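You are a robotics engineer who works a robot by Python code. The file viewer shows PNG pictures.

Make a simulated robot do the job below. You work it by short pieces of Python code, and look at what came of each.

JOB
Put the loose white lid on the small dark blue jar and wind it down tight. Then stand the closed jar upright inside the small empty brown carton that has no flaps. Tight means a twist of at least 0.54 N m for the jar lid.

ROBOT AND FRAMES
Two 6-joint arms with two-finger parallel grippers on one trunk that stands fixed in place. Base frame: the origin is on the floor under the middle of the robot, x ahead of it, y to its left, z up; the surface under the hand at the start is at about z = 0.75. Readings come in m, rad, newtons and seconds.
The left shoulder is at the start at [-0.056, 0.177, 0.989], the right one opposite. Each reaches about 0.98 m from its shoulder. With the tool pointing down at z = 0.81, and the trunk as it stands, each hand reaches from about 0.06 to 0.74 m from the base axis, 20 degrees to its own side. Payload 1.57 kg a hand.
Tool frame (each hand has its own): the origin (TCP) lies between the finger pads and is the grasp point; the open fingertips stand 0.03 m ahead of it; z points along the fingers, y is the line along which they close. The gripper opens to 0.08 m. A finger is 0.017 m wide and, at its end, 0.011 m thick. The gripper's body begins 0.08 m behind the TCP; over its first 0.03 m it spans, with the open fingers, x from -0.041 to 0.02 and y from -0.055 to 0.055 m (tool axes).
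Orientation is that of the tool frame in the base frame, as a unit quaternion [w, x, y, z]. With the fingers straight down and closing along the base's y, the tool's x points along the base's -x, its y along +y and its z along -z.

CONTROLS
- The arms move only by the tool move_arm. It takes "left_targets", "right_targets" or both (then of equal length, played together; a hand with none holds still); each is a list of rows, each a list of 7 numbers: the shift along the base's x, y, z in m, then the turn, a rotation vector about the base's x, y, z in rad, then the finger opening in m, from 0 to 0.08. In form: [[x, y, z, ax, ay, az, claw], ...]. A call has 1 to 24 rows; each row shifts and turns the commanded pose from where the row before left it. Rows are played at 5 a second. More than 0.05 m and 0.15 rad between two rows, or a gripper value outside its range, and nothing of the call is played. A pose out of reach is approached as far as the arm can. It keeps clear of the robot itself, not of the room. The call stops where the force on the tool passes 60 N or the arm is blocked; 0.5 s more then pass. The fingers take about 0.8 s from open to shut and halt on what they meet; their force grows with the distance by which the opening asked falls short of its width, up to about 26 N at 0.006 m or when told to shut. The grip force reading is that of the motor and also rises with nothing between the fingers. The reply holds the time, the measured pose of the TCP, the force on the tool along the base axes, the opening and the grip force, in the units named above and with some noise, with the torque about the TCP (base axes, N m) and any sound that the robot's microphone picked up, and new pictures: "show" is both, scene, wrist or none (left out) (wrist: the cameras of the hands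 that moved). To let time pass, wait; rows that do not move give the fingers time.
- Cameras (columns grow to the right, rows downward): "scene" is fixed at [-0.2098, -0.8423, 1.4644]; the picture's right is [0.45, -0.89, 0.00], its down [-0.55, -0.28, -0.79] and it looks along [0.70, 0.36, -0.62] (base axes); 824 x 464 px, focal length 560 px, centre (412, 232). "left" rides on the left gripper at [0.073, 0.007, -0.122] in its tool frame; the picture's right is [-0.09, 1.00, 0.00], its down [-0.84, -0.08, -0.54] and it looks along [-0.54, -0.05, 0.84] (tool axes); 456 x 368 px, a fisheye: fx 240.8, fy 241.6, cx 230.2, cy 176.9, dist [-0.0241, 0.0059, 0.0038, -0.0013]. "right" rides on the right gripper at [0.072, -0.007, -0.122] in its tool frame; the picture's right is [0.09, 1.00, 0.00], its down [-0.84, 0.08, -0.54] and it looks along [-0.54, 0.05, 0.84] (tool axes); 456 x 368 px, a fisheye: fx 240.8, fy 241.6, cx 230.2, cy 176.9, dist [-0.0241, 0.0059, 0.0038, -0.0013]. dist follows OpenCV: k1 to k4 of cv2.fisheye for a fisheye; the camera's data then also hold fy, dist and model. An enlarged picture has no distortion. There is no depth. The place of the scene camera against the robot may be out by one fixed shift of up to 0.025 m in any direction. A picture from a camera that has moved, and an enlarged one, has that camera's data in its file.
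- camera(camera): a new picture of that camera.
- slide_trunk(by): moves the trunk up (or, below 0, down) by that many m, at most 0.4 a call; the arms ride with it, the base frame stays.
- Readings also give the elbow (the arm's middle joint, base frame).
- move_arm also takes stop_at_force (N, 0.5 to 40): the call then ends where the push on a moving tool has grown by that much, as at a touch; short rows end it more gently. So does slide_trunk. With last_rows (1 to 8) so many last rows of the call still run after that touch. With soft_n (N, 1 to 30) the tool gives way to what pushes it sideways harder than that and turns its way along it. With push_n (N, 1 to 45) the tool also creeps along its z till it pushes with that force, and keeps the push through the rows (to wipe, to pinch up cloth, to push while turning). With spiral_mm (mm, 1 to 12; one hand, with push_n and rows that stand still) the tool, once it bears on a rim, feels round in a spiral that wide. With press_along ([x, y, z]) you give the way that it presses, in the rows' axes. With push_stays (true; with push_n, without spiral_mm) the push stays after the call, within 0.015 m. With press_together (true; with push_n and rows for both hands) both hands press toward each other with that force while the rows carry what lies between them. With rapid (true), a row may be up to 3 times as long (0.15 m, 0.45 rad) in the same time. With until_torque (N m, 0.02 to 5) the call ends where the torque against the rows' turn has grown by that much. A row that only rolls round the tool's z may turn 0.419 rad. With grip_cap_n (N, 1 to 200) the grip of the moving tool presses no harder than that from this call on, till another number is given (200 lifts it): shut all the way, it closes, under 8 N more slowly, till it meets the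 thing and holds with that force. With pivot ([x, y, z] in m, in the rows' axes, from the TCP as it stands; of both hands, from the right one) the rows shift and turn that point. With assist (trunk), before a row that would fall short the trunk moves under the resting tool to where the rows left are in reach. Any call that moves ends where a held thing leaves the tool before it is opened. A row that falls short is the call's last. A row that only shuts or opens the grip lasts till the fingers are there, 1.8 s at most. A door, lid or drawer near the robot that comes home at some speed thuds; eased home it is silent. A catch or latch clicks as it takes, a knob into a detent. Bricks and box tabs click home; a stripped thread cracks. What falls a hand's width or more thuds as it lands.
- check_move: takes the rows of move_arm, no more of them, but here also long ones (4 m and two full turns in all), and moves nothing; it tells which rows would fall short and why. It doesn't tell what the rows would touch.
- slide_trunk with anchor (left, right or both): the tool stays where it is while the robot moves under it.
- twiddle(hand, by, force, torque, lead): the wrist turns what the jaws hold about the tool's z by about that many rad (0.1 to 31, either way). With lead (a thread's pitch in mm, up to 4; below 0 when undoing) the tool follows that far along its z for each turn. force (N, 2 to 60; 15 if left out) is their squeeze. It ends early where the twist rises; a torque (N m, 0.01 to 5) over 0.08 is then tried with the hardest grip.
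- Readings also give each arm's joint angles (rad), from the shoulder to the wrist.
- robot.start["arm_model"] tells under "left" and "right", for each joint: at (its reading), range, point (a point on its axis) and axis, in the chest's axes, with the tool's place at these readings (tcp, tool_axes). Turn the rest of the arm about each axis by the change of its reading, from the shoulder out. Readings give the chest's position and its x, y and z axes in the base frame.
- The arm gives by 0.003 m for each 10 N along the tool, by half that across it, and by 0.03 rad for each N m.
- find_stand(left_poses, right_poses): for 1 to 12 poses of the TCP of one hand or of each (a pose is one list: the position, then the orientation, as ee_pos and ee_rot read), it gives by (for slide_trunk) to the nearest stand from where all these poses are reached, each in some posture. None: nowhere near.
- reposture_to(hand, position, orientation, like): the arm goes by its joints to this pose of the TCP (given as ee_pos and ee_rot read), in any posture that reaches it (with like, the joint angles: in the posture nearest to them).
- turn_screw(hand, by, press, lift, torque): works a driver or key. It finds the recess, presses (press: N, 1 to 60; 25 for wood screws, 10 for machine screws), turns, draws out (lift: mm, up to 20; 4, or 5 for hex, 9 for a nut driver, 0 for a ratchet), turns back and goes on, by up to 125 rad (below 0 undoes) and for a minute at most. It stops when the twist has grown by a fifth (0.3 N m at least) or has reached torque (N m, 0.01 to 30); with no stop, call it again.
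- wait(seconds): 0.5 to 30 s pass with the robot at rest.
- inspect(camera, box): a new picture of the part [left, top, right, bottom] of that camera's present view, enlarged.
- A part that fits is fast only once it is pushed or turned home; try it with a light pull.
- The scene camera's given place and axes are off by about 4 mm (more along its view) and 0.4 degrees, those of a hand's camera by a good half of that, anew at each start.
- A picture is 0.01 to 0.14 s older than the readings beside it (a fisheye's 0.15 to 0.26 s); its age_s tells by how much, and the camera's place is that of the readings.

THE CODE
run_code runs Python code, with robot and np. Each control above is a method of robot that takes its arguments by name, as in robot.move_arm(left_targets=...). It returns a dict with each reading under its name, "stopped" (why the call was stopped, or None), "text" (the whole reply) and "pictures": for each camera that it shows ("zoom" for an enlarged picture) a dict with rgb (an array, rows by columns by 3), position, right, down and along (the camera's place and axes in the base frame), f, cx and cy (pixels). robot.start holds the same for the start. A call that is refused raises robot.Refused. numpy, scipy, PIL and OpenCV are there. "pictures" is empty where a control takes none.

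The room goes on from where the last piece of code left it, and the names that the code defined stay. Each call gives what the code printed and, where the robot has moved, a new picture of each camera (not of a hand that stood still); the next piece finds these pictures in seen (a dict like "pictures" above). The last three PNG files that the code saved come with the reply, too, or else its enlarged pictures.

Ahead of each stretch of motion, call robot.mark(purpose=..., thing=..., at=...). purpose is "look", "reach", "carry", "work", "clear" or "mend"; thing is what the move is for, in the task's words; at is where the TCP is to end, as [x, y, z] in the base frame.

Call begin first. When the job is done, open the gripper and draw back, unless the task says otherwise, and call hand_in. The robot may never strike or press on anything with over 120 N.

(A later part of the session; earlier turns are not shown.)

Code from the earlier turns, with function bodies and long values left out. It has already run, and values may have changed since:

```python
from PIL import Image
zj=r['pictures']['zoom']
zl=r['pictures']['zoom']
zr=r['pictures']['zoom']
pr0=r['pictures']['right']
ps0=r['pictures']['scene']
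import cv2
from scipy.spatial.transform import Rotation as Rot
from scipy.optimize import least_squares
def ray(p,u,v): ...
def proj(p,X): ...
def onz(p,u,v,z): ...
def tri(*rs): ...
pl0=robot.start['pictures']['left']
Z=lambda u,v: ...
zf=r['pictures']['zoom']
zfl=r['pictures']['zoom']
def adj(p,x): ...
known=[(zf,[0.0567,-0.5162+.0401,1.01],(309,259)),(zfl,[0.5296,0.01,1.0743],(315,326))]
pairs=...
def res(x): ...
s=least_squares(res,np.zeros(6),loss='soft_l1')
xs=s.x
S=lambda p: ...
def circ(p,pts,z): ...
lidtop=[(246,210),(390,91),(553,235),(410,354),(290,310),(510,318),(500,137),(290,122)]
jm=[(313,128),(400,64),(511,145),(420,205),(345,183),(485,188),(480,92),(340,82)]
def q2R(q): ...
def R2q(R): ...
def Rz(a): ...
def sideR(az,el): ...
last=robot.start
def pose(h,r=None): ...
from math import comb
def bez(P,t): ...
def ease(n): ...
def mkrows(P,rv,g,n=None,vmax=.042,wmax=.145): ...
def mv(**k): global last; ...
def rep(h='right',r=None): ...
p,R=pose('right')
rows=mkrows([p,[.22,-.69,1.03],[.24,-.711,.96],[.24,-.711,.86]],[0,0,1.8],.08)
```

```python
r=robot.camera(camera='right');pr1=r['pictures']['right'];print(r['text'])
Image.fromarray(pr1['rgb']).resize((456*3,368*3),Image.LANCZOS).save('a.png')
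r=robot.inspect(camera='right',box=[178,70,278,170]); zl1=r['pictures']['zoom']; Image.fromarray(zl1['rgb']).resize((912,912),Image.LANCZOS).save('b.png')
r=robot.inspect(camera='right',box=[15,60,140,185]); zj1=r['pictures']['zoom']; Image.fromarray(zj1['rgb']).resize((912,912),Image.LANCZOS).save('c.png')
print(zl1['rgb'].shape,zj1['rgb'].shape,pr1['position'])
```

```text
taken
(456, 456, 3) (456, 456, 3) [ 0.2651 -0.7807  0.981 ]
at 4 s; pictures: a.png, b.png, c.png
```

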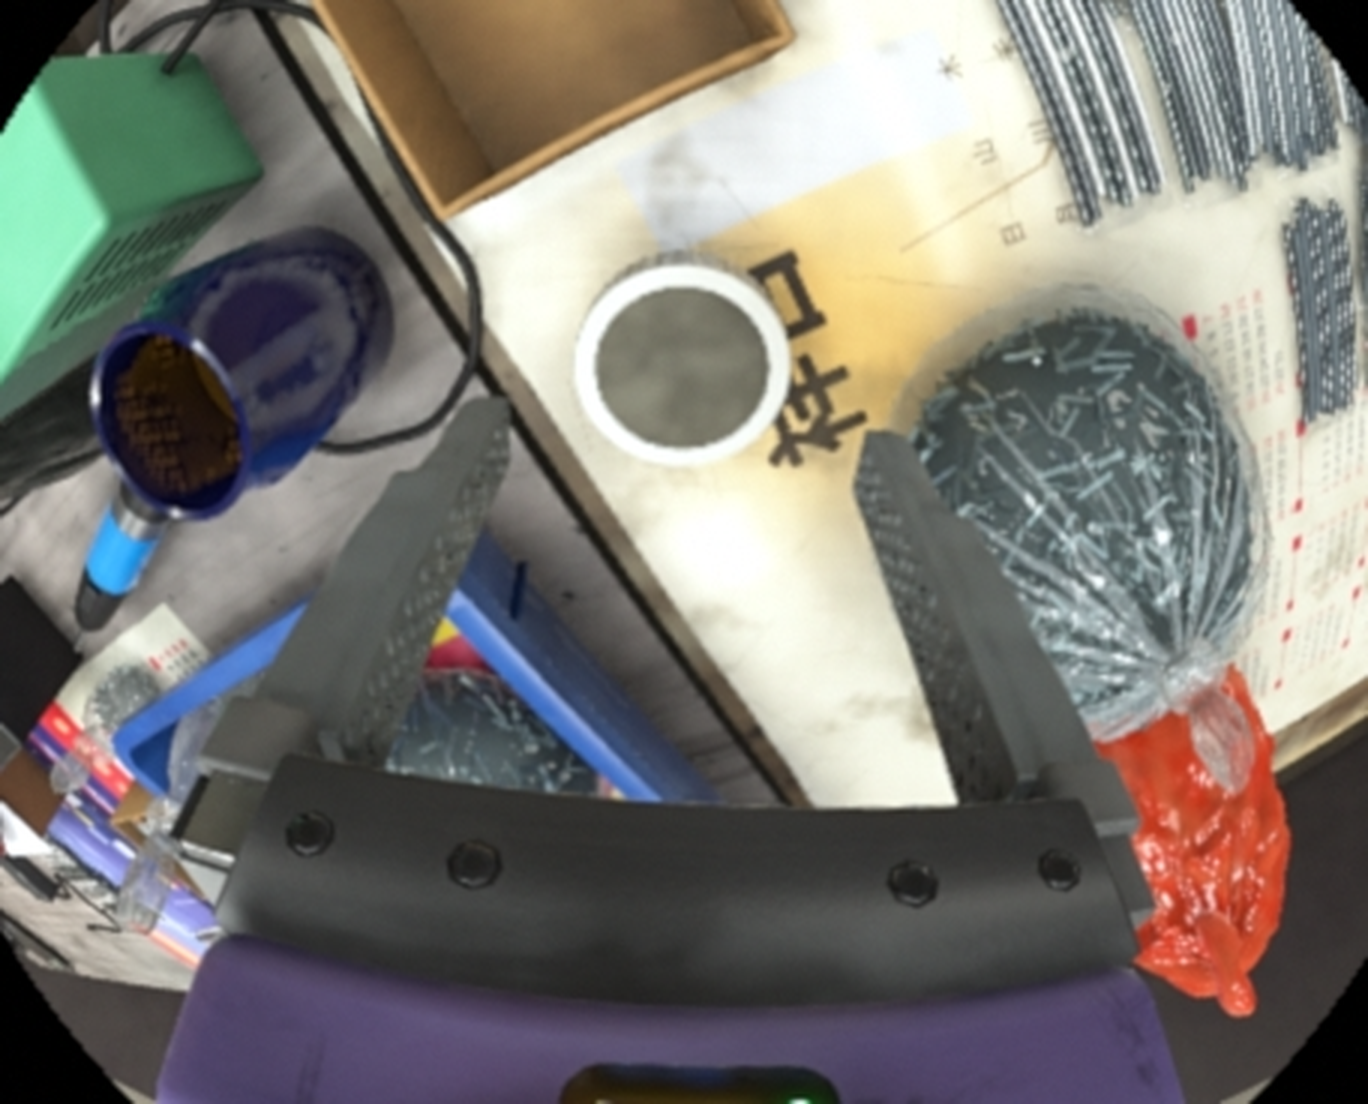

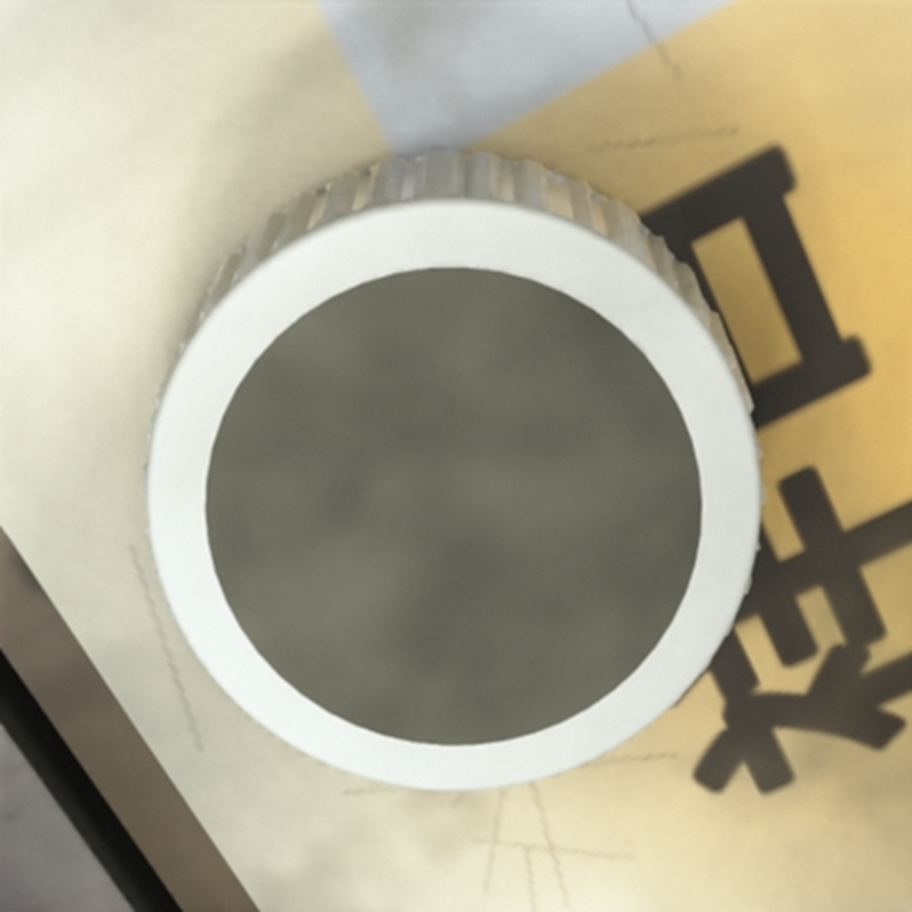

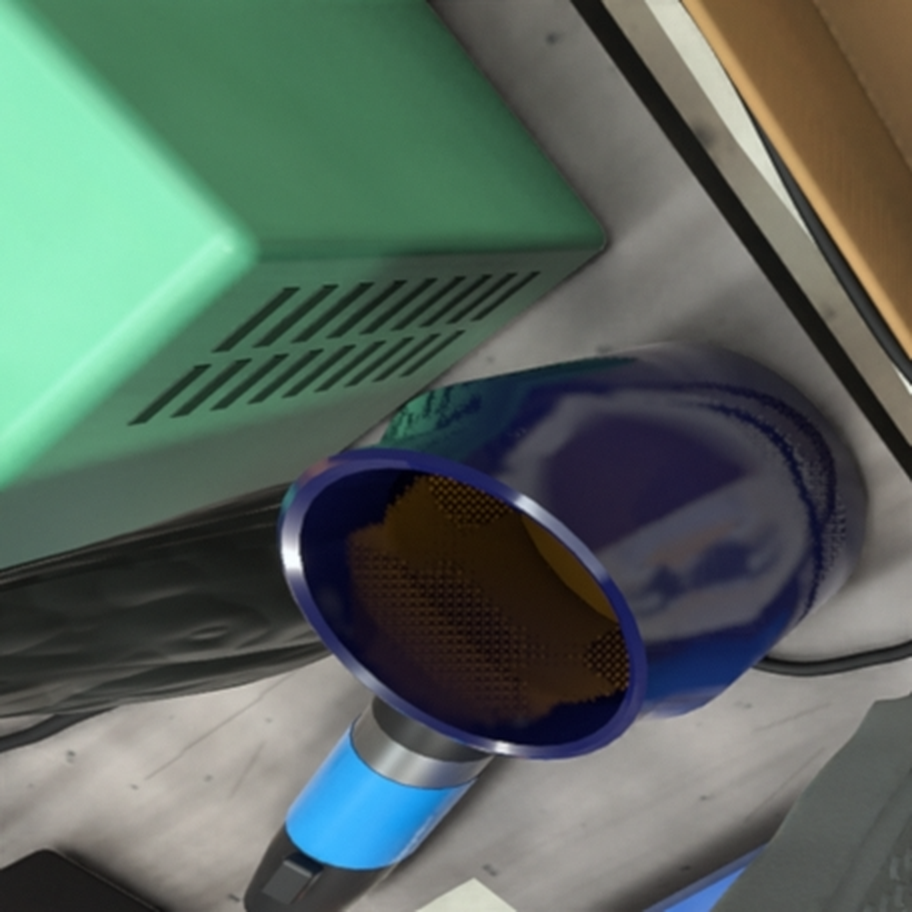

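```python
H=lambda pts:[(u/2-.25,v/2-.25) for u,v in pts]
l1=H([(148,500),(455,198),(760,500),(455,790),(240,281),(668,280),(240,710),(670,709)])
l1in=H([(206,505),(455,267),(702,505),(455,745)])
lin=[(276,205),(392,112),(523,230),(407,325)]
for z in [.768,.771,.774]: print('lid',z,circ(zl1,l1,z),circ(zl1,l1in,z),circ(S(zl),lin,z))
j1=H([(279,535),(370,449),(500,482),(600,565),(648,670),(555,759),(440,732),(330,652),(300,478),(620,735)])
for z in [.834,.837,.84,.843]: print('jar',z,circ(zj1,j1,z),circ(S(zj),jm,z))
print('green b',tri(ray(S(zj),566,333),ray(zj1,303,122)))
print('green t',tri(ray(S(zj),600,142),ray(zj1,118,123)))
print('carton tl',tri(ray(S(ps0),1043/2,734/2),ray(pr1,443/3,218/3)))
print('carton tn',tri(ray(S(ps0),1102/2,843/2),ray(pr1,793/3,38/3),ray(zr,*Z(411,278))))
print('char',tri(ray(S(zl),541,441),ray(zl1,781/2,145/2)))
print('char',tri(ray(zr,*Z(559,205)),ray(zl1,781/2,145/2)))
p,R=pose('right')
for s_ in (-1,1):
    print(proj(pr1,[p+R.apply([a,s_*.0401,.03]) for a in(-.0085,.0085)])*3+1)
r=robot.inspect(camera='right',box=[140,115,190,165]); za=r['pictures']['zoom']
r=robot.inspect(camera='right',box=[268,125,318,175]); zb=r['pictures']['zoom']
ims=[]
for z_,s_ in ((za,-1),(zb,1)):
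    im=z_['rgb'].copy()
    for uv in proj(z_,[p+R.apply([a,s_*.0401,zz]) for a in(-.0085,.0085) for zz in (.03,.02,.01)]): cv2.circle(im,(int(uv[0]),int(uv[1])),3,(255,0,0),-1)
    ims.append(im)
Image.fromarray(np.hstack(ims)).save('a.png')
```

```text
lid 0.768 (array([ 0.2428, -0.7048,  0.034 ]), np.float64(0.0003290040388782278)) (array([ 0.2427, -0.7046,  0.0275]), np.float64(1.751918085509882e-05)) (array([ 0.243 , -0.7109,  0.0273]), np.float64(5.119744385436234e-05))
lid 0.771 (array([ 0.2431, -0.7059,  0.0336]), np.float64(0.0003243701794040099)) (array([ 0.243 , -0.7056,  0.0271]), np.float64(1.727243179765192e-05)) (array([ 0.241 , -0.7114,  0.0272]), np.float64(5.097714710321222e-05))
lid 0.774 (array([ 0.2434, -0.707 ,  0.0331]), np.float64(0.00031973631993964524)) (array([ 0.2433, -0.7067,  0.0267]), np.float64(1.702568274430938e-05)) (array([ 0.239 , -0.712 ,  0.0271]), np.float64(5.075685036670663e-05))
jar 0.834 (array([ 0.3823, -0.6756,  0.0305]), np.float64(0.0003666427109502088)) (array([ 0.3817, -0.6866,  0.0293]), np.float64(0.0004989110460697256))
jar 0.837 (array([ 0.3799, -0.6778,  0.0299]), np.float64(0.0003591602063339229)) (array([ 0.3789, -0.6873,  0.0291]), np.float64(0.0004965398198189253))
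jar 0.84 (array([ 0.3775, -0.6799,  0.0293]), np.float64(0.0003516777017197256)) (array([ 0.376, -0.688,  0.029]), np.float64(0.0004941685935739605))
jar 0.843 (array([ 0.3751, -0.682 ,  0.0287]), np.float64(0.0003441951970917824)) (array([ 0.3731, -0.6888,  0.0289]), np.float64(0.0004917973673379782))
green b (array([ 0.3965, -0.7362,  0.76  ]), [0.0051843509233830375, 0.005184350923383049])
green t (array([ 0.3646, -0.7447,  0.8756]), [0.0011897432012672638, 0.0011897432012672425])
carton tl (array([ 0.3149, -0.744 ,  0.8092]), [0.0031893426739481845, 0.003189342673948501])
carton tn (array([ 0.249 , -0.8094,  0.8069]), [0.001889961608254383, 0.002641864047951561, 0.0020420043241478223])
char (array([ 0.2197, -0.7523,  0.7455]), [0.002782463739504207, 0.00278246373950408])
char (array([ 0.2194, -0.7508,  0.7487]), [0.0012241804401035394, 0.0012241804401035864])
[[523.006  454.7366]
 [522.0335 388.9161]]
[[853.0904 482.1798]
 [867.0848 418.9242]]
at 4 s; pictures: a.png
```

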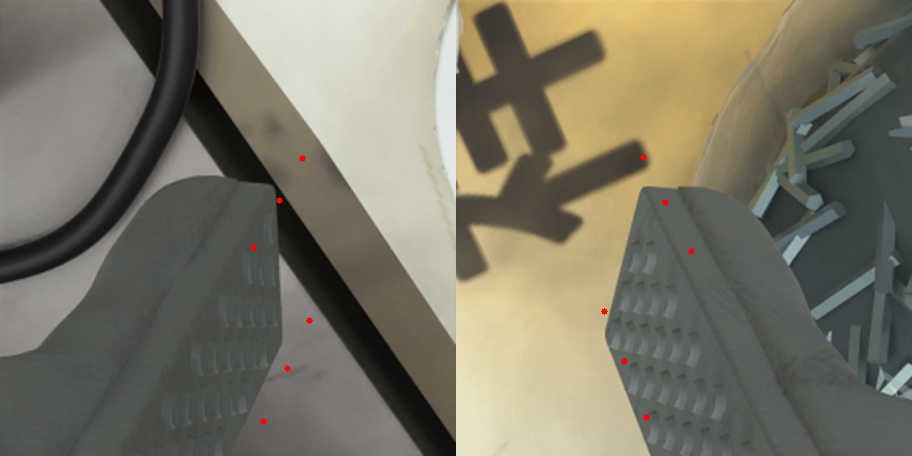

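```python
st1=last
r=robot.inspect(camera='scene',box=[435,370,535,464]); zs1=r['pictures']['zoom']
im=zs1['rgb'].copy()
im=cv2.resize(im,None,fx=2,fy=2,interpolation=cv2.INTER_CUBIC)
for uv in proj(S(zs1),[p+R.apply([a,s_*.0401,.03]) for a in(-.0085,.0085) for s_ in (-1,1)]): cv2.circle(im,(int(uv[0]*2),int(uv[1]*2)),3,(255,0,0),-1);print(uv*2)
Image.fromarray(im).save('a.png')
r=robot.inspect(camera='right',box=[215,0,375,160]); zk=r['pictures']['zoom']; Image.fromarray(zk['rgb']).resize((912,912),Image.LANCZOS).save('b.png')
Image.fromarray(zr['rgb']).resize((1368,1368),Image.LANCZOS).save('c.png')
```

```text
[776.1486 -80.1637]
[689.9252 388.6358]
[893.9816 -57.5266]
[817.2761 415.1722]
at 4 s; pictures: a.png, b.png, c.png
```

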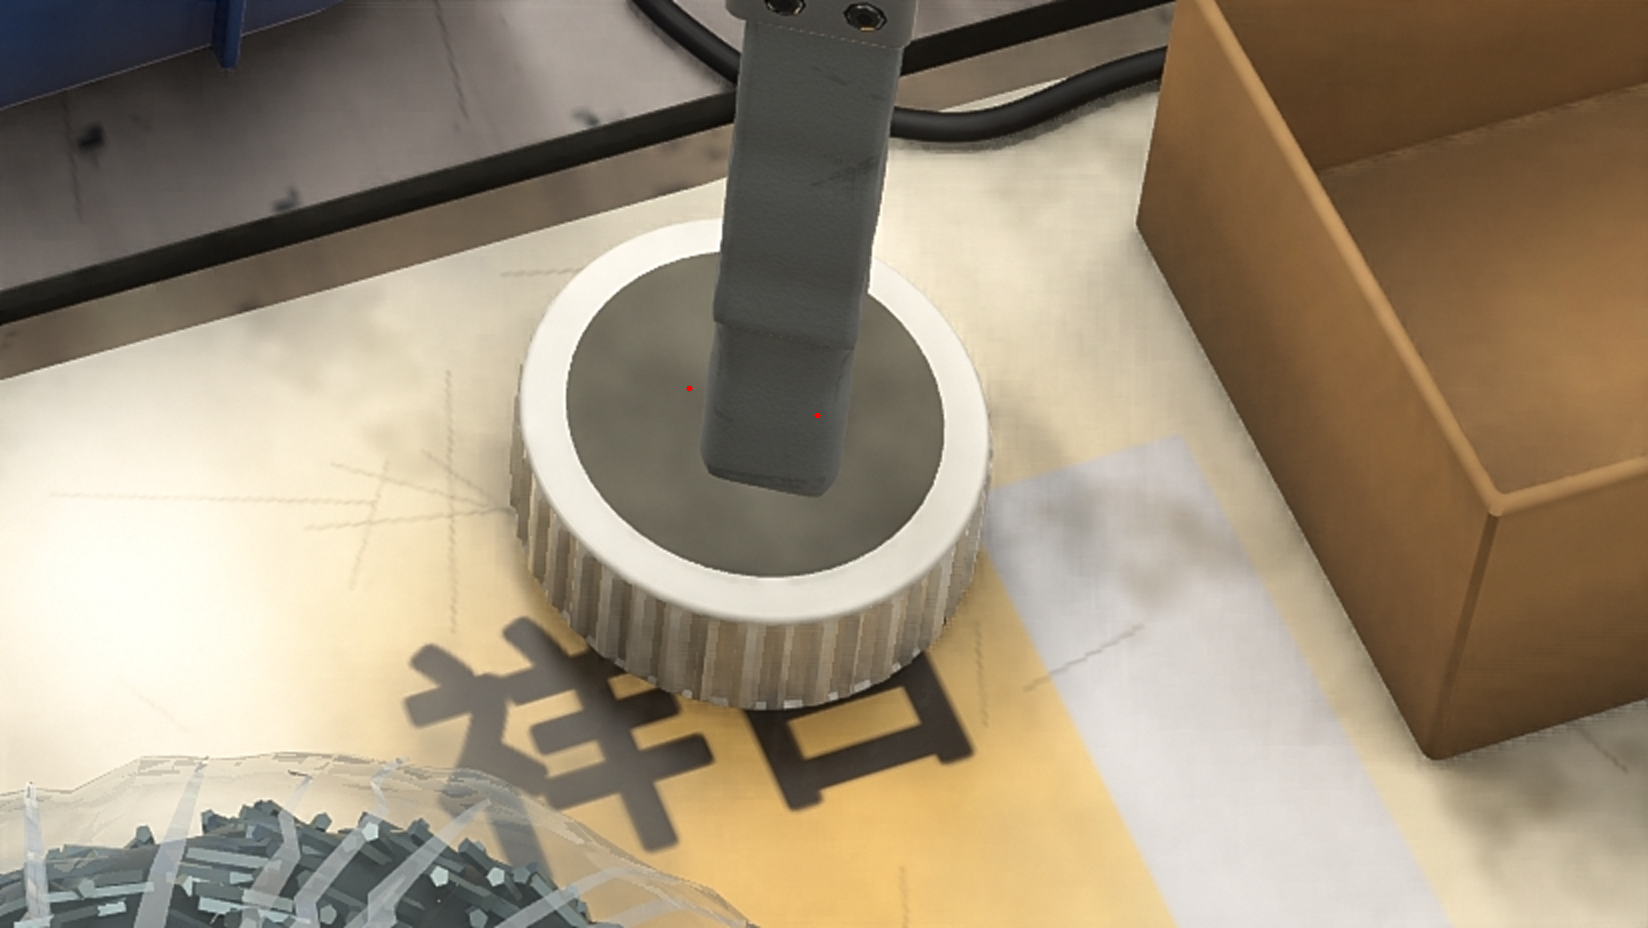

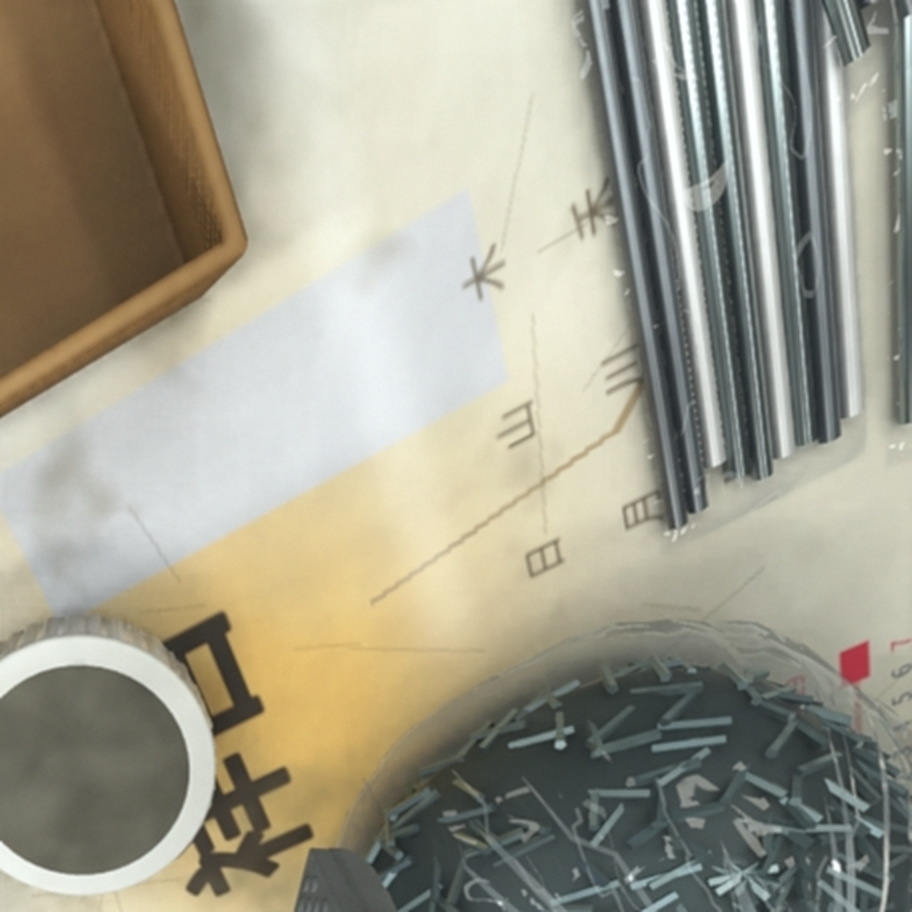

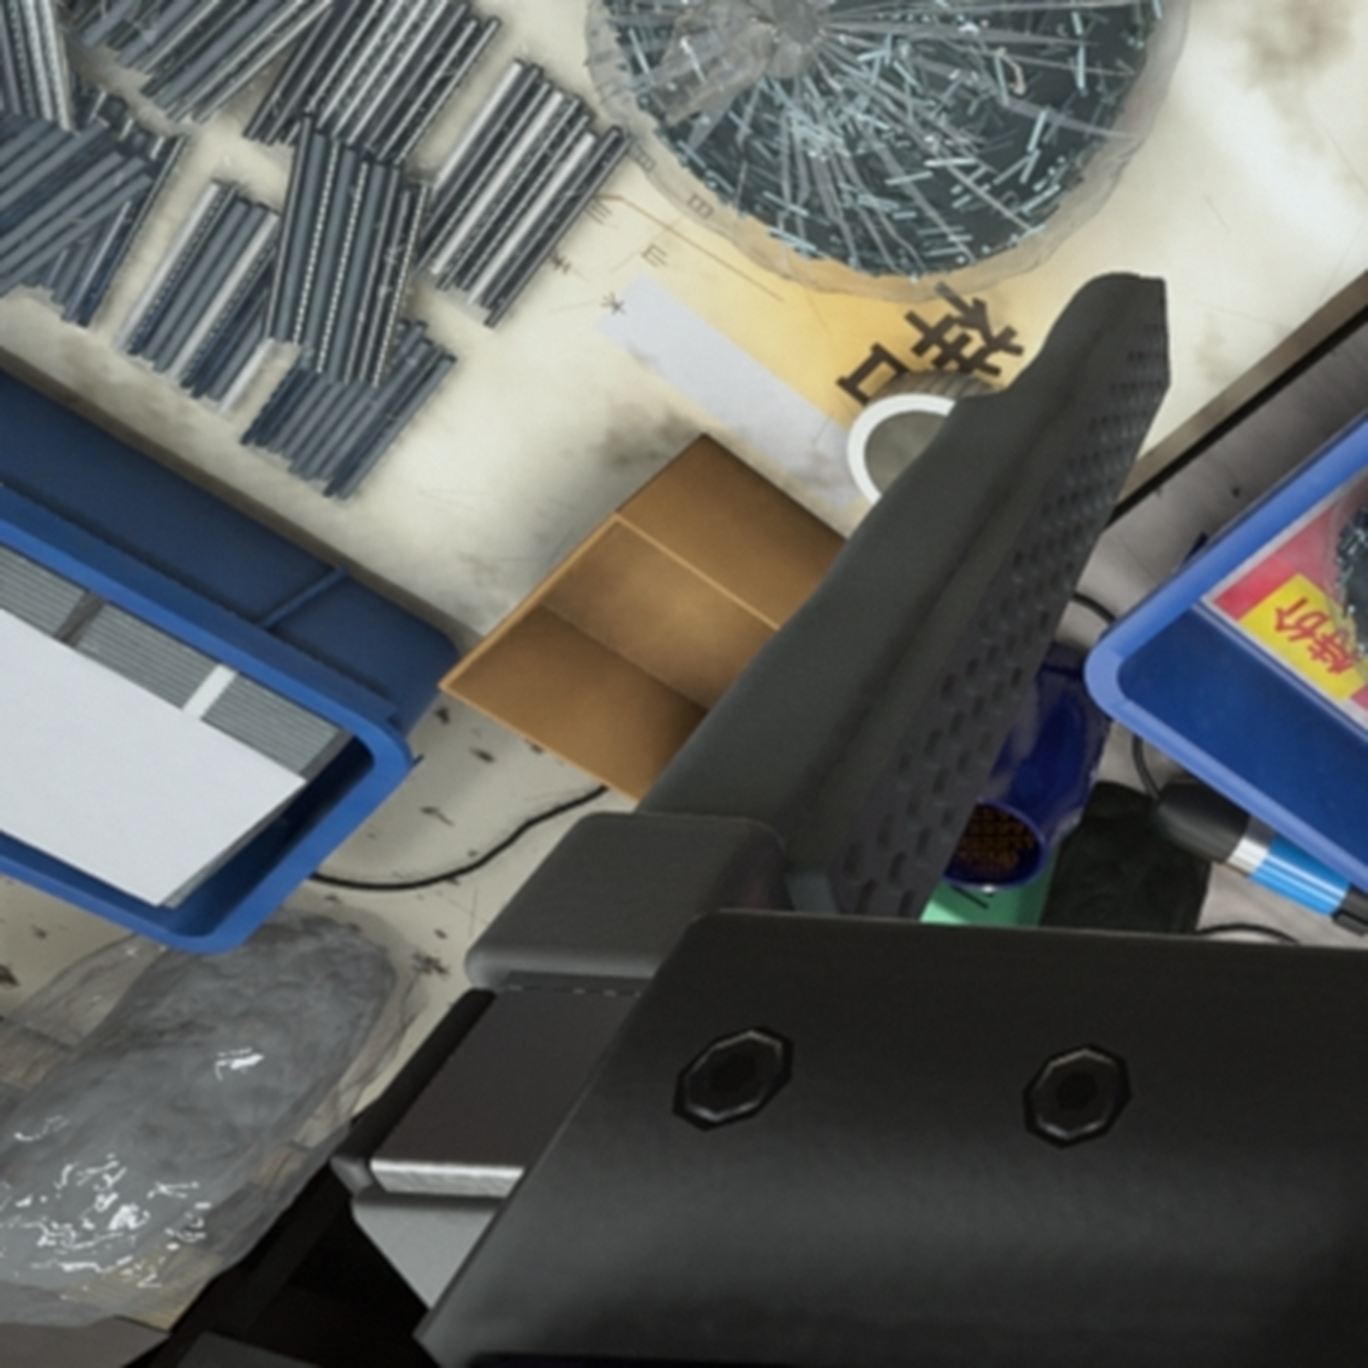

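```python
def adjc(p,x):
    B=np.c_[p['right'],p['down'],p['along']]
    return adj(p,np.r_[B@x[:3],B@x[3:6]])
def sc(p,u,v,k): return (p,(u+.5)/k-.5,(v+.5)/k-.5)
isS=lambda p:abs(p['position'][2]-1.4644)<1e-3 and abs(p['position'][0]+.2098)<1e-3
tracks={
 'kou':[sc(zs1,973,756,2),sc(zl1,781,145,2),sc(zr,837,381,3)],
 'kou2':[sc(zs1,792,811,2),sc(zl1,872,372,2),sc(zr,877,345,3)],
 'tail':[sc(zs1,662,847,2),sc(zk,289,775,2),sc(zr,908,314,3)],
 'dot':[sc(zs1,417,655,2),sc(zl1,706,786,2)],
 'mu':[sc(zk,482,275,2),sc(zr,614,304,3)],
 'ri':[sc(zk,545,557,2),sc(zr,700,206,3)],
 'line':[sc(zk,371,603,2),sc(zr,783,301,3)],
 'ctn':[sc(zs1,1498,503,2),sc(zk,233,246,2),sc(zr,616,517,3)],
 'cbn':[sc(zs1,1434,760,2),sc(zr,704,434,3)],
 'ctr':[sc(ps0,1279,792,2),sc(zr,441,686,3)],
 'ctl':[(zj,524,424),sc(pr1,444,214,3)],
 'tape':[sc(zs1,1180,434,2),sc(pr1,617,161,3)],
 'gb':[(zj,566,333),sc(zj1,606,244,2)],
 'slot':[(zj,508,50),sc(zj1,136,424,2)],
 'slot2':[(zj,550,277),sc(zj1,535,273,2)],
}
p1,R1=pose('right',st1)
fixed=[(zf,[0.0567,-0.5162+.0401,1.01],(309,259),(1,1)),(zfl,[0.5296,0.01,1.0743],(315,326),(1,1)),
 (zs1,p1+R1.apply([0,.0401,.03]),(777/2,401/2),(1,0)),
 (za,p1+R1.apply([.0085,-.0401,.03]),(275,183),(.4,.4)),(za,p1+R1.apply([-.0085,-.0401,.03]),(282,344),(.4,.4)),
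 (zb,p1+R1.apply([.0085,.0401,.03]),(187,185),(.4,.4)),(zb,p1+R1.apply([-.0085,.0401,.03]),(150,339),(.4,.4))]
circs={'lid':[(zl1,l1in),(zl,lin)],'jar':[(zj1,j1),(zj,jm),(zr,[(1049/3,850/3),(990/3,889/3),(1030/3,879/3),(1030/3,815/3),(950/3,877/3)])]}
c0={'lid':[.241,-.709,.771,.027],'jar':[.377,-.685,.84,.029]}
def bundle():
    names=list(tracks);cn=list(circs)
    X0=np.concatenate([tri(*[ray(*o) for o in tracks[n]])[0] for n in names])
    def f(x):
        C=lambda p:adj(p,x[:6]) if isS(p) else adjc(p,x[6:12])
        r=[]
        for i,n in enumerate(names):
            for p,u,v in tracks[n]: r+=list((proj(C(p),x[12+3*i:15+3*i])[0]-(u,v))/p['f']/(.0008 if isS(p) else .002))
        for p,X,uv,w in fixed: r+=list((proj(C(p),X)[0]-uv)/p['f']/.0012*np.array(w))
        for i,n in enumerate(cn):
            c=x[12+3*len(names)+4*i:][:4]
            for p,pts in circs[n]:
                q=C(p); r+=[(np.linalg.norm(onz(q,u,v,c[2])[:2]-c[:2])-c[3])/.0006 for u,v in pts]
        r+=list(x[:3]/.015)+list(x[3:6]/.006)+list(x[6:9]/.0025)+list(x[9:12]/.005)
        return np.array(r)
    s=least_squares(f,np.r_[xs,np.zeros(6),X0,np.concatenate([c0[n] for n in cn])],loss='soft_l1',x_scale=.01)
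    x=s.x; print('scene',x[:6],'hand',x[6:12],'rms',np.sqrt((s.fun**2).mean()),np.abs(s.fun).max())
    out={n:x[12+3*i:15+3*i] for i,n in enumerate(names)}; out.update({n:x[12+3*len(names)+4*i:][:4] for i,n in enumerate(cn)})
    for k,v in out.items(): print(k,v)
    return x[:6],x[6:12],out
xs,xh,W=bundle()
Hc=lambda p:adjc(p,xh)
print(circ(S(zl),[(400,411),(300,381),(500,379),(258,333),(536,330)],.75))
print(circ(S(zj),[(385,421),(320,404),(450,408),(284,365),(490,370)],.75))
for z in (.83,.84,.85): print(z,onz(S(zj),600,142,z),onz(Hc(zj1),118,123,z))
```

```text
scene [-0.0069 -0.001  -0.0059  0.0089  0.002   0.0033] hand [ 0.0009 -0.0038  0.0038 -0.0049  0.0024  0.0058] rms 0.8226599519031282 4.293386034995676
kou [ 0.2183 -0.7503  0.7435]
kou2 [ 0.1988 -0.7308  0.7445]
tail [ 0.1852 -0.7168  0.7447]
dot [ 0.1966 -0.6744  0.7446]
mu [ 0.1929 -0.8285  0.7413]
ri [ 0.1494 -0.7861  0.7425]
line [ 0.1847 -0.7636  0.7435]
ctn [ 0.2496 -0.8074  0.802 ]
cbn [ 0.2462 -0.8081  0.7452]
ctr [ 0.3375 -0.9019  0.8066]
ctl [ 0.3146 -0.7428  0.8032]
tape [ 0.2813 -0.7601  0.7439]
gb [ 0.4035 -0.7304  0.7436]
slot [ 0.4324 -0.6952  0.8241]
slot2 [ 0.4056 -0.7245  0.7649]
lid [ 0.2415 -0.7064  0.7667  0.0271]
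jar [ 0.3735 -0.6839  0.8381  0.0286]
(array([ 0.2378, -0.7068,  0.0339]), np.float64(0.0004022788002375974))
(array([ 0.3718, -0.6832,  0.0347]), np.float64(0.0008226583154586006))
0.83 [ 0.4031 -0.7334  0.83  ] [ 0.403 -0.732  0.83 ]
0.84 [ 0.3932 -0.7352  0.84  ] [ 0.3935 -0.7354  0.84  ]
0.85 [ 0.3834 -0.7369  0.85  ] [ 0.384  -0.7388  0.85  ]
at 4 s; pictures: none, as the robot has not moved
```

```python
C=lambda p:S(p) if isS(p) else Hc(p)
for n in tracks: print(n,[((proj(C(p),W[n])[0]-(u,v))/p['f']*1000).round(1) for p,u,v in tracks[n]])
for p_,X,uv,w in fixed: print(((proj(C(p_),X)[0]-uv)/p_['f']*1000).round(1))
for n in circs:
    c=W[n]
    for p_,pts in circs[n]: print(n,np.array([(np.linalg.norm(onz(C(p_),u,v,c[2])[:2]-c[:2])-c[3])*1000 for u,v in pts]).round(1))
for q in (pr1,zl1,zj1,za,zb,zk,seen['right']): print(q['position'],q['along'],q['right'],R1.inv().apply(q['position']-p1),R1.inv().apply(q['along']))
p0,R0=pose('right',robot.start);print(R0.inv().apply(pr0['position']-p0),R0.inv().apply(pr0['along']))
print(st1['text'])
```

```text
kou [array([0.2, 0.2]), array([-0. ,  0.3]), array([0.1, 0.8])]
kou2 [array([ 0.4, -0.2]), array([-0.5,  0.5]), array([-0.3, -2.3])]
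tail [array([0.3, 0.2]), array([-0.8,  0.8]), array([-0.8, -0.6])]
dot [array([0.4, 0.3]), array([-0.5,  0.9])]
mu [array([ 0.8, -0.3]), array([3. , 0.8])]
ri [array([-0.6,  0.2]), array([-1.3, -0.5])]
line [array([ 0., -0.]), array([0.1, 0. ])]
ctn [array([-0.5,  0. ]), array([ 0.8, -0.7]), array([7. , 1.9])]
cbn [array([ 0. , -0.1]), array([ 0. , -0.4])]
ctr [array([-0.1,  0.5]), array([0.1, 2.8])]
ctl [array([0.4, 0.2]), array([-0.2,  0.6])]
tape [array([0.9, 0.2]), array([-0.3,  1.4])]
gb [array([-3.4, -1.4]), array([ 0.8, -1.6])]
slot [array([-0.4,  1.3]), array([-0.5,  0. ])]
slot2 [array([-0.6, -1.4]), array([ 0.7, -1. ])]
[-0.7 -0.2]
[ 1.4 -0.5]
[ 1.4 -0.2]
[0.6 1.2]
[1.8 3. ]
[-2.9 -2.9]
[-3.6 -1.6]
lid [-0.1  0.1 -0.   0. ]
lid [ 0.1 -0.   0.  -0. ]
jar [-0.3 -0.1 -0.  -0.4  0.   0.1 -0.2  0.2 -0.2 -0.2]
jar [ 0.1  0.4  0.8 -0.2  0.5  0.4 -0.1 -0.2]
jar [-0.3  1.3  0.   0.1 -0.9]
[ 0.2651 -0.7807  0.981 ] [-0.1722  0.5172 -0.8383] [-0.9472 -0.3206 -0.0032] [ 0.0713 -0.0065 -0.1219] [-0.5407  0.048   0.8398]
[ 0.2651 -0.7807  0.981 ] [-0.1722  0.5172 -0.8383] [-0.9472 -0.3206 -0.0032] [ 0.0713 -0.0065 -0.1219] [-0.5407  0.048   0.8398]
[ 0.2651 -0.7807  0.981 ] [-0.1722  0.5172 -0.8383] [-0.9472 -0.3206 -0.0032] [ 0.0713 -0.0065 -0.1219] [-0.5407  0.048   0.8398]
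[ 0.2651 -0.7807  0.981 ] [-0.1722  0.5172 -0.8383] [-0.9472 -0.3206 -0.0032] [ 0.0713 -0.0065 -0.1219] [-0.5407  0.048   0.8398]
[ 0.2651 -0.7807  0.981 ] [-0.1722  0.5172 -0.8383] [-0.9472 -0.3206 -0.0032] [ 0.0713 -0.0065 -0.1219] [-0.5407  0.048   0.8398]
[ 0.2651 -0.7807  0.981 ] [-0.1722  0.5172 -0.8383] [-0.9472 -0.3206 -0.0032] [ 0.0713 -0.0065 -0.1219] [-0.5407  0.048   0.8398]
[ 0.2651 -0.7807  0.981 ] [-0.1722  0.5172 -0.8383] [-0.9472 -0.3206 -0.0032] [ 0.0713 -0.0065 -0.1219] [-0.5407  0.048   0.8398]
[ 0.0716 -0.0066 -0.1201] [-0.5402  0.05    0.8401]
t: 3.9
left_ee_pos: [0.5297, -0.0301, 1.1043]
left_ee_rot: [0.001, 0.0, 1.0, 0.0]
left_ft_force: [-0.6, 0.0, 0.3]
left_ft_torque: [0.0, 0.04, 0.02]
left_gripper_width: 0.0801
left_grasp_force: 0.1
left_joint angles: [-0.372, 0.543, 0.0, 1.175, -0.052, 1.435, 0.375]
left_elbow: [0.1505, 0.1127, 1.2546]
right_ee_pos: [0.2422, -0.7125, 0.8593]
right_ee_rot: [-0.001, 0.785, -0.62, -0.001]
right_ft_force: [-0.2, 0.4, -0.8]
right_ft_torque: [-0.02, -0.04, 0.0]
right_gripper_width: 0.0803
right_grasp_force: 0.1
right_joint angles: [1.091, 0.684, 0.0, 2.004, 0.131, 1.506, -2.899]
right_elbow: [0.0821, -0.3681, 1.2369]
right joints allow a turn about the tool's z of: [5.76, 0.0]
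trunk travel left (down, up): [-0.272, 0.056]
chest position: [-0.0852, 0.0001, 0.9929]
chest axes: [[0.9895, 0.0, -0.1449], [0.0, 1.0, 0.0], [0.1449, 0.0, 0.9895]]
at 4 s; pictures: none, as the robot has not moved
```

```python
p,R=pose('right')
tg=np.array([.2415,-.707,.7845])
rows=mkrows([p,[tg[0],tg[1],.84],[tg[0],tg[1],.81],tg],[0,0,0],.08,n=6)
r=mv(right_targets=rows);rep();st2=last
r=robot.inspect(camera='right',box=[150,85,310,245]); zl2=r['pictures']['zoom']; Image.fromarray(zl2['rgb']).resize((912,912),Image.LANCZOS).save('a.png')
r=robot.inspect(camera='scene',box=[435,370,535,464]); zs2=r['pictures']['zoom']; Image.fromarray(zs2['rgb']).resize((1648,928),Image.LANCZOS).save('b.png')
```

```text
t 5.4 stopped None ee_pos=[0.2415, -0.7072, 0.7839] ee_rot=[-0.002, 0.784, -0.62, -0.001] ft_force=[0.2, 0.2, -0.3] ft_torque=[0.0, 0.01, 0.01] gripper_width=0.0803 grasp_force=0.0 joint angles=[1.07, 0.798, 0.0, 2.182, 0.131, 1.504, -2.876]
at 5 s; pictures: scene, right, a.png, b.png
```

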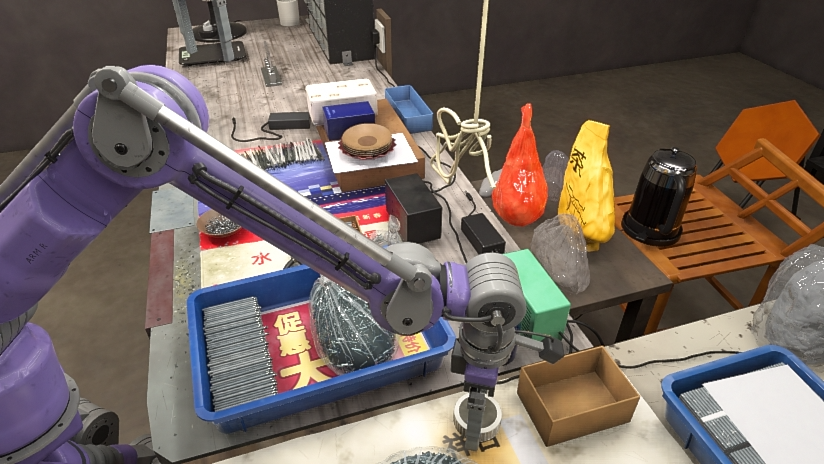

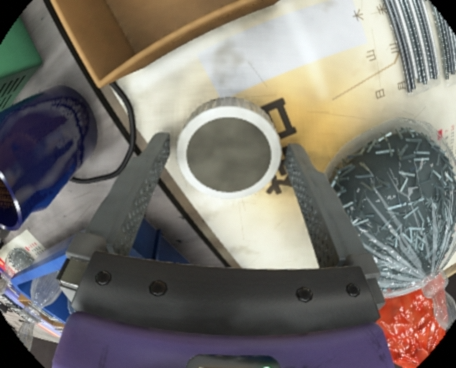

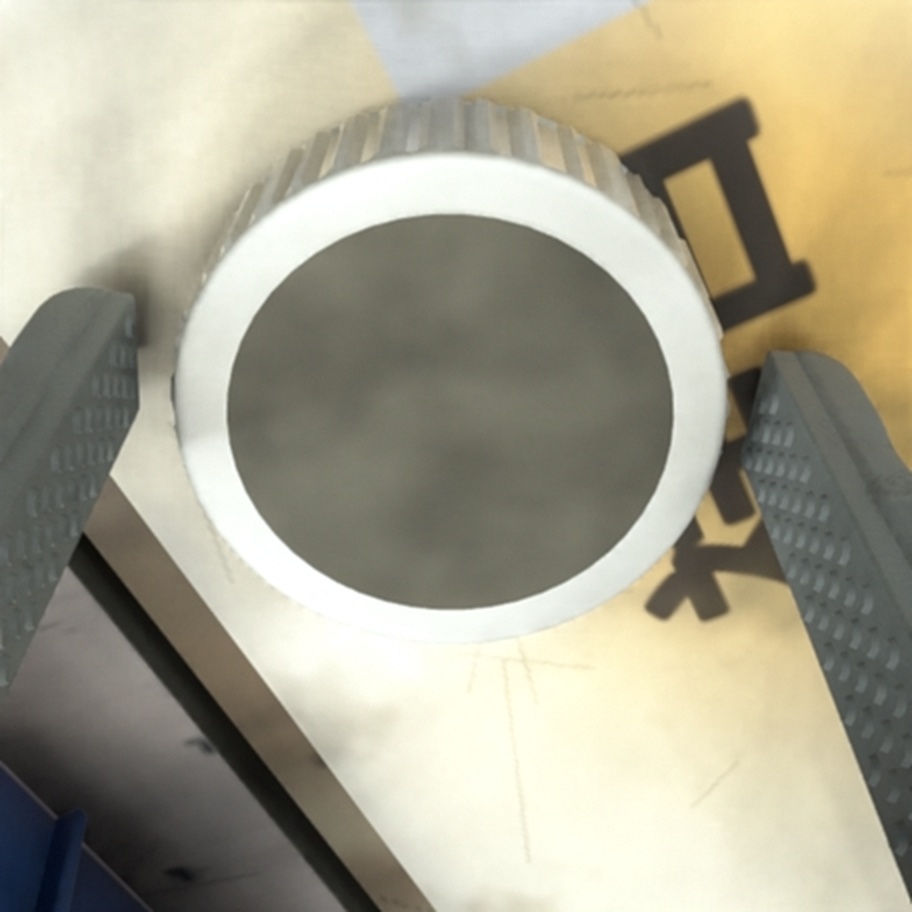

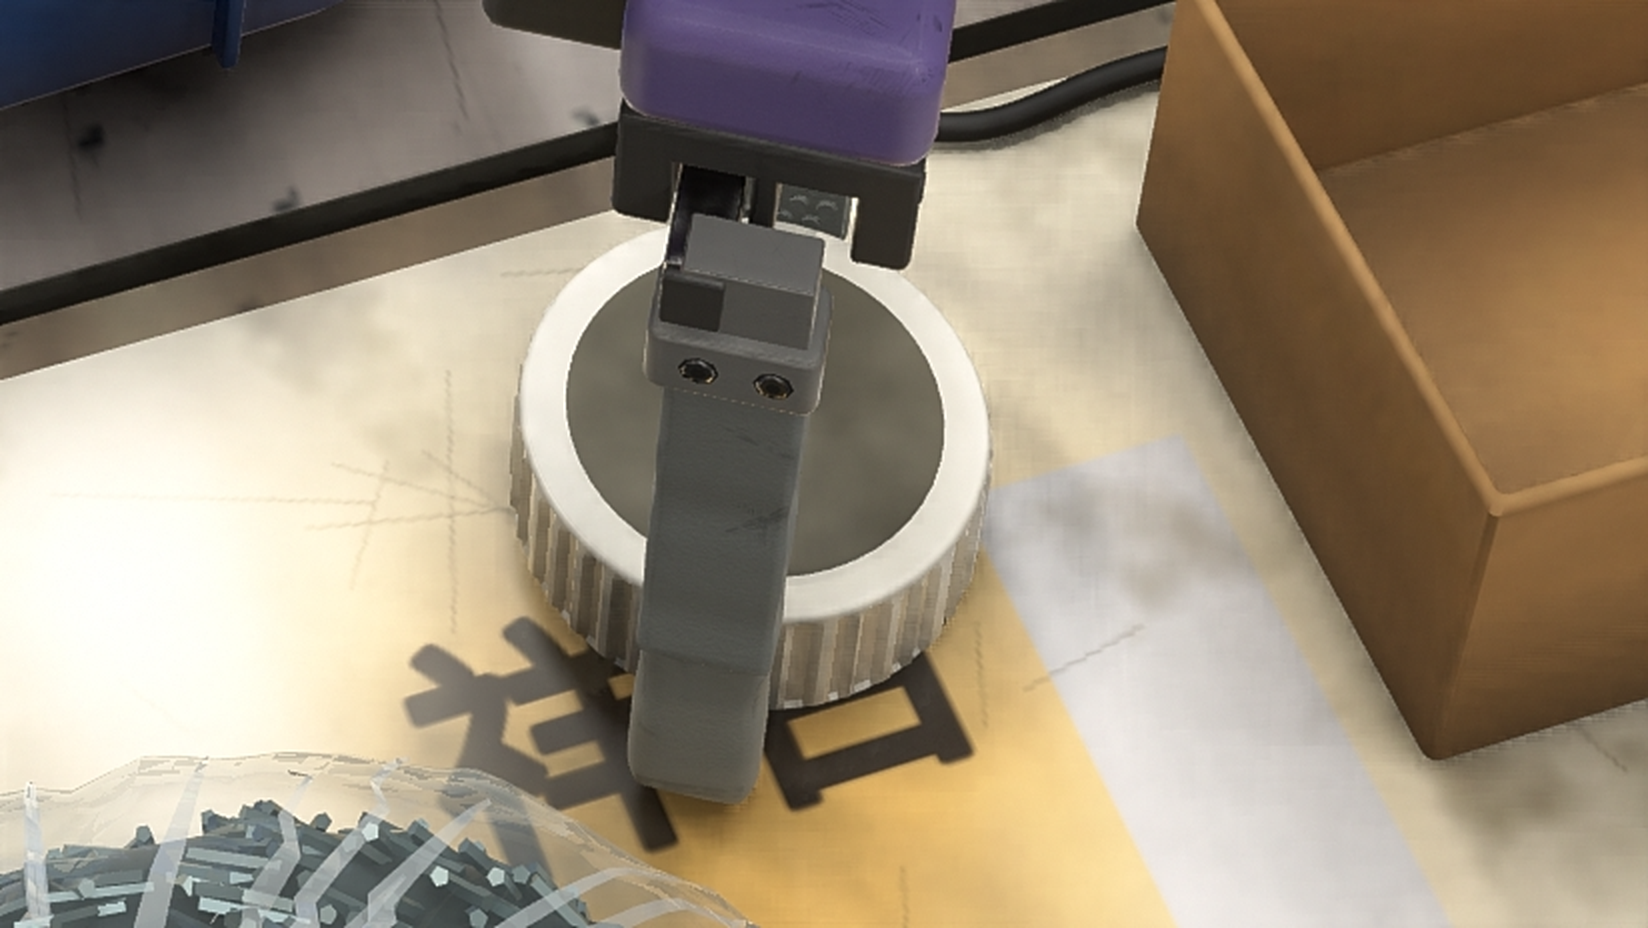

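```python
p2,R2=pose('right',st2)
tracks['kou'].append(sc(zl2,747,96,2));tracks['kou2'].append(sc(zl2,816,291,2));tracks['dot'].append(sc(zl2,655,614,2))
tracks.pop('gb')
l2in=H([(227,412),(450,213),(673,412),(450,609)])
circs['lid'].append((zl2,l2in))
pr2=robot.camera(camera='right')['pictures']['right']
tracks['mu'].append((pr2,358,15));tracks['ctl'].append((pr2,98.5,85))
fixed.append((zs2,p2+R2.apply([0,.0401,.03]),(701/2,712/2),(1,0)))
xs,xh,W=bundle()
print('lid in tool',R2.inv().apply(W['lid'][:3]-p2))
print(proj(S(zs2),p2+R2.apply([0,.0401,.03]))*2)
for p_,X,uv,w in fixed: print(((proj(C(p_),X)[0]-uv)/p_['f']*1000).round(1))
print(R2.inv().apply(zl2['position']-p2))
```

```text
scene [-0.0077  0.0001 -0.0062  0.0083  0.0012  0.0014] hand [ 0.0005 -0.004   0.0038 -0.0066  0.0025  0.0079] rms 1.3192668840301363 8.495607469144128
kou [ 0.2171 -0.7506  0.7454]
kou2 [ 0.1977 -0.7309  0.7464]
tail [ 0.1853 -0.7167  0.7447]
dot [ 0.1962 -0.6746  0.7458]
mu [ 0.1909 -0.8278  0.7449]
ri [ 0.1494 -0.7858  0.7425]
line [ 0.1848 -0.7633  0.7437]
ctn [ 0.2497 -0.8073  0.8015]
cbn [ 0.246  -0.8083  0.7452]
ctr [ 0.3371 -0.9022  0.8068]
ctl [ 0.3159 -0.7424  0.7991]
tape [ 0.2814 -0.7601  0.7436]
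slot [ 0.4321 -0.6958  0.8244]
slot2 [ 0.4046 -0.7251  0.7663]
lid [ 0.2409 -0.7068  0.7676  0.0271]
jar [ 0.3734 -0.6844  0.8384  0.0285]
lid in tool [-0.0005  0.0005  0.0163]
[[710.2934 707.5507]]
[-0.6 -0.1]
[ 0.3 -0.4]
[ 1.4 -0.3]
[2.7 1.8]
[4.  3.5]
[-0.8 -3.4]
[-1.5 -2.1]
[ 1.7 -0.8]
[ 0.0707 -0.0053 -0.1231]
at 5 s; pictures: none, as the robot has not moved
```

```python
r=mv(right_targets=[[0,0,0,0,0,0,0.0]]);rep();print(r['text'])
r=robot.inspect(camera='right',box=[150,85,310,245]); zl3=r['pictures']['zoom']; Image.fromarray(zl3['rgb']).resize((912,912),Image.LANCZOS).save('a.png')
p,R=pose('right')
P=[p,p+[0,0,.12],[.25,-.706,.945],[.3735,-.6845,.94],[.3735,-.6845,.906]]
for t in np.linspace(0,1,13):
    X=bez(P,t);print(X,'gap side',round(np.linalg.norm(X[:2]-W['jar'][:2])-.036-.047,3),'gap z',round(X[2]-.039-.84,3))
```

```text
t 6.5 stopped None ee_pos=[0.2414, -0.7073, 0.7837] ee_rot=[-0.002, 0.784, -0.62, -0.001] ft_force=[-0.2, -0.2, 0.5] ft_torque=[0.0, 0.01, 0.0] gripper_width=0.066 grasp_force=26.1 joint angles=[1.07, 0.798, 0.0, 2.182, 0.129, 1.504, -2.876]
t: 6.5
left_ee_pos: [0.5296, -0.0301, 1.1043]
left_ee_rot: [0.001, 0.0, 1.0, 0.0]
left_ft_force: [1.1, 0.4, 0.3]
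left_mean force: [-0.01, 0.07, 0.0]
left_ft_torque: [0.03, 0.03, -0.03]
left_gripper_width: 0.0801
left_grasp_force: 0.0
left_joint angles: [-0.372, 0.543, 0.0, 1.175, -0.052, 1.435, 0.375]
left_elbow: [0.1505, 0.1127, 1.2546]
right_ee_pos: [0.2414, -0.7073, 0.7837]
right_ee_rot: [-0.002, 0.784, -0.62, -0.001]
right_ft_force: [-0.2, -0.2, 0.5]
right_mean force: [0.02, -0.17, 0.08]
right_ft_torque: [0.0, 0.01, 0.0]
right_gripper_width: 0.066
right_grasp_force: 26.1
right_joint angles: [1.07, 0.798, 0.0, 2.182, 0.129, 1.504, -2.876]
right_elbow: [0.0967, -0.3917, 1.2061]
right joints allow a turn about the tool's z of: [5.76, 0.0]
trunk travel left (down, up): [-0.272, 0.056]
chest position: [-0.0853, 0.0001, 0.9929]
chest axes: [[0.9895, 0.0, -0.1448], [0.0, 1.0, 0.0], [0.1448, 0.0, 0.9895]]
[ 0.2414 -0.7073  0.7837] gap side 0.051 gap z -0.095
[ 0.242  -0.7072  0.8205] gap side 0.05 gap z -0.059
[ 0.2445 -0.7068  0.8512] gap side 0.048 gap z -0.028
[ 0.2499 -0.7059  0.8762] gap side 0.042 gap z -0.003
[ 0.2586 -0.7044  0.8958] gap side 0.033 gap z 0.017
[ 0.2707 -0.7023  0.9106] gap side 0.021 gap z 0.032
[ 0.2859 -0.6997  0.9209] gap side 0.006 gap z 0.042
[ 0.3034 -0.6967  0.927 ] gap side -0.012 gap z 0.048
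[ 0.3222 -0.6934  0.9293] gap side -0.031 gap z 0.05
[ 0.3407 -0.6902  0.928 ] gap side -0.05 gap z 0.049
[ 0.3571 -0.6874  0.9235] gap side -0.066 gap z 0.045
[ 0.3689 -0.6853  0.9161] gap side -0.078 gap z 0.037
[ 0.3735 -0.6845  0.906 ] gap side -0.083 gap z 0.027
at 7 s; pictures: scene, right, a.png
```

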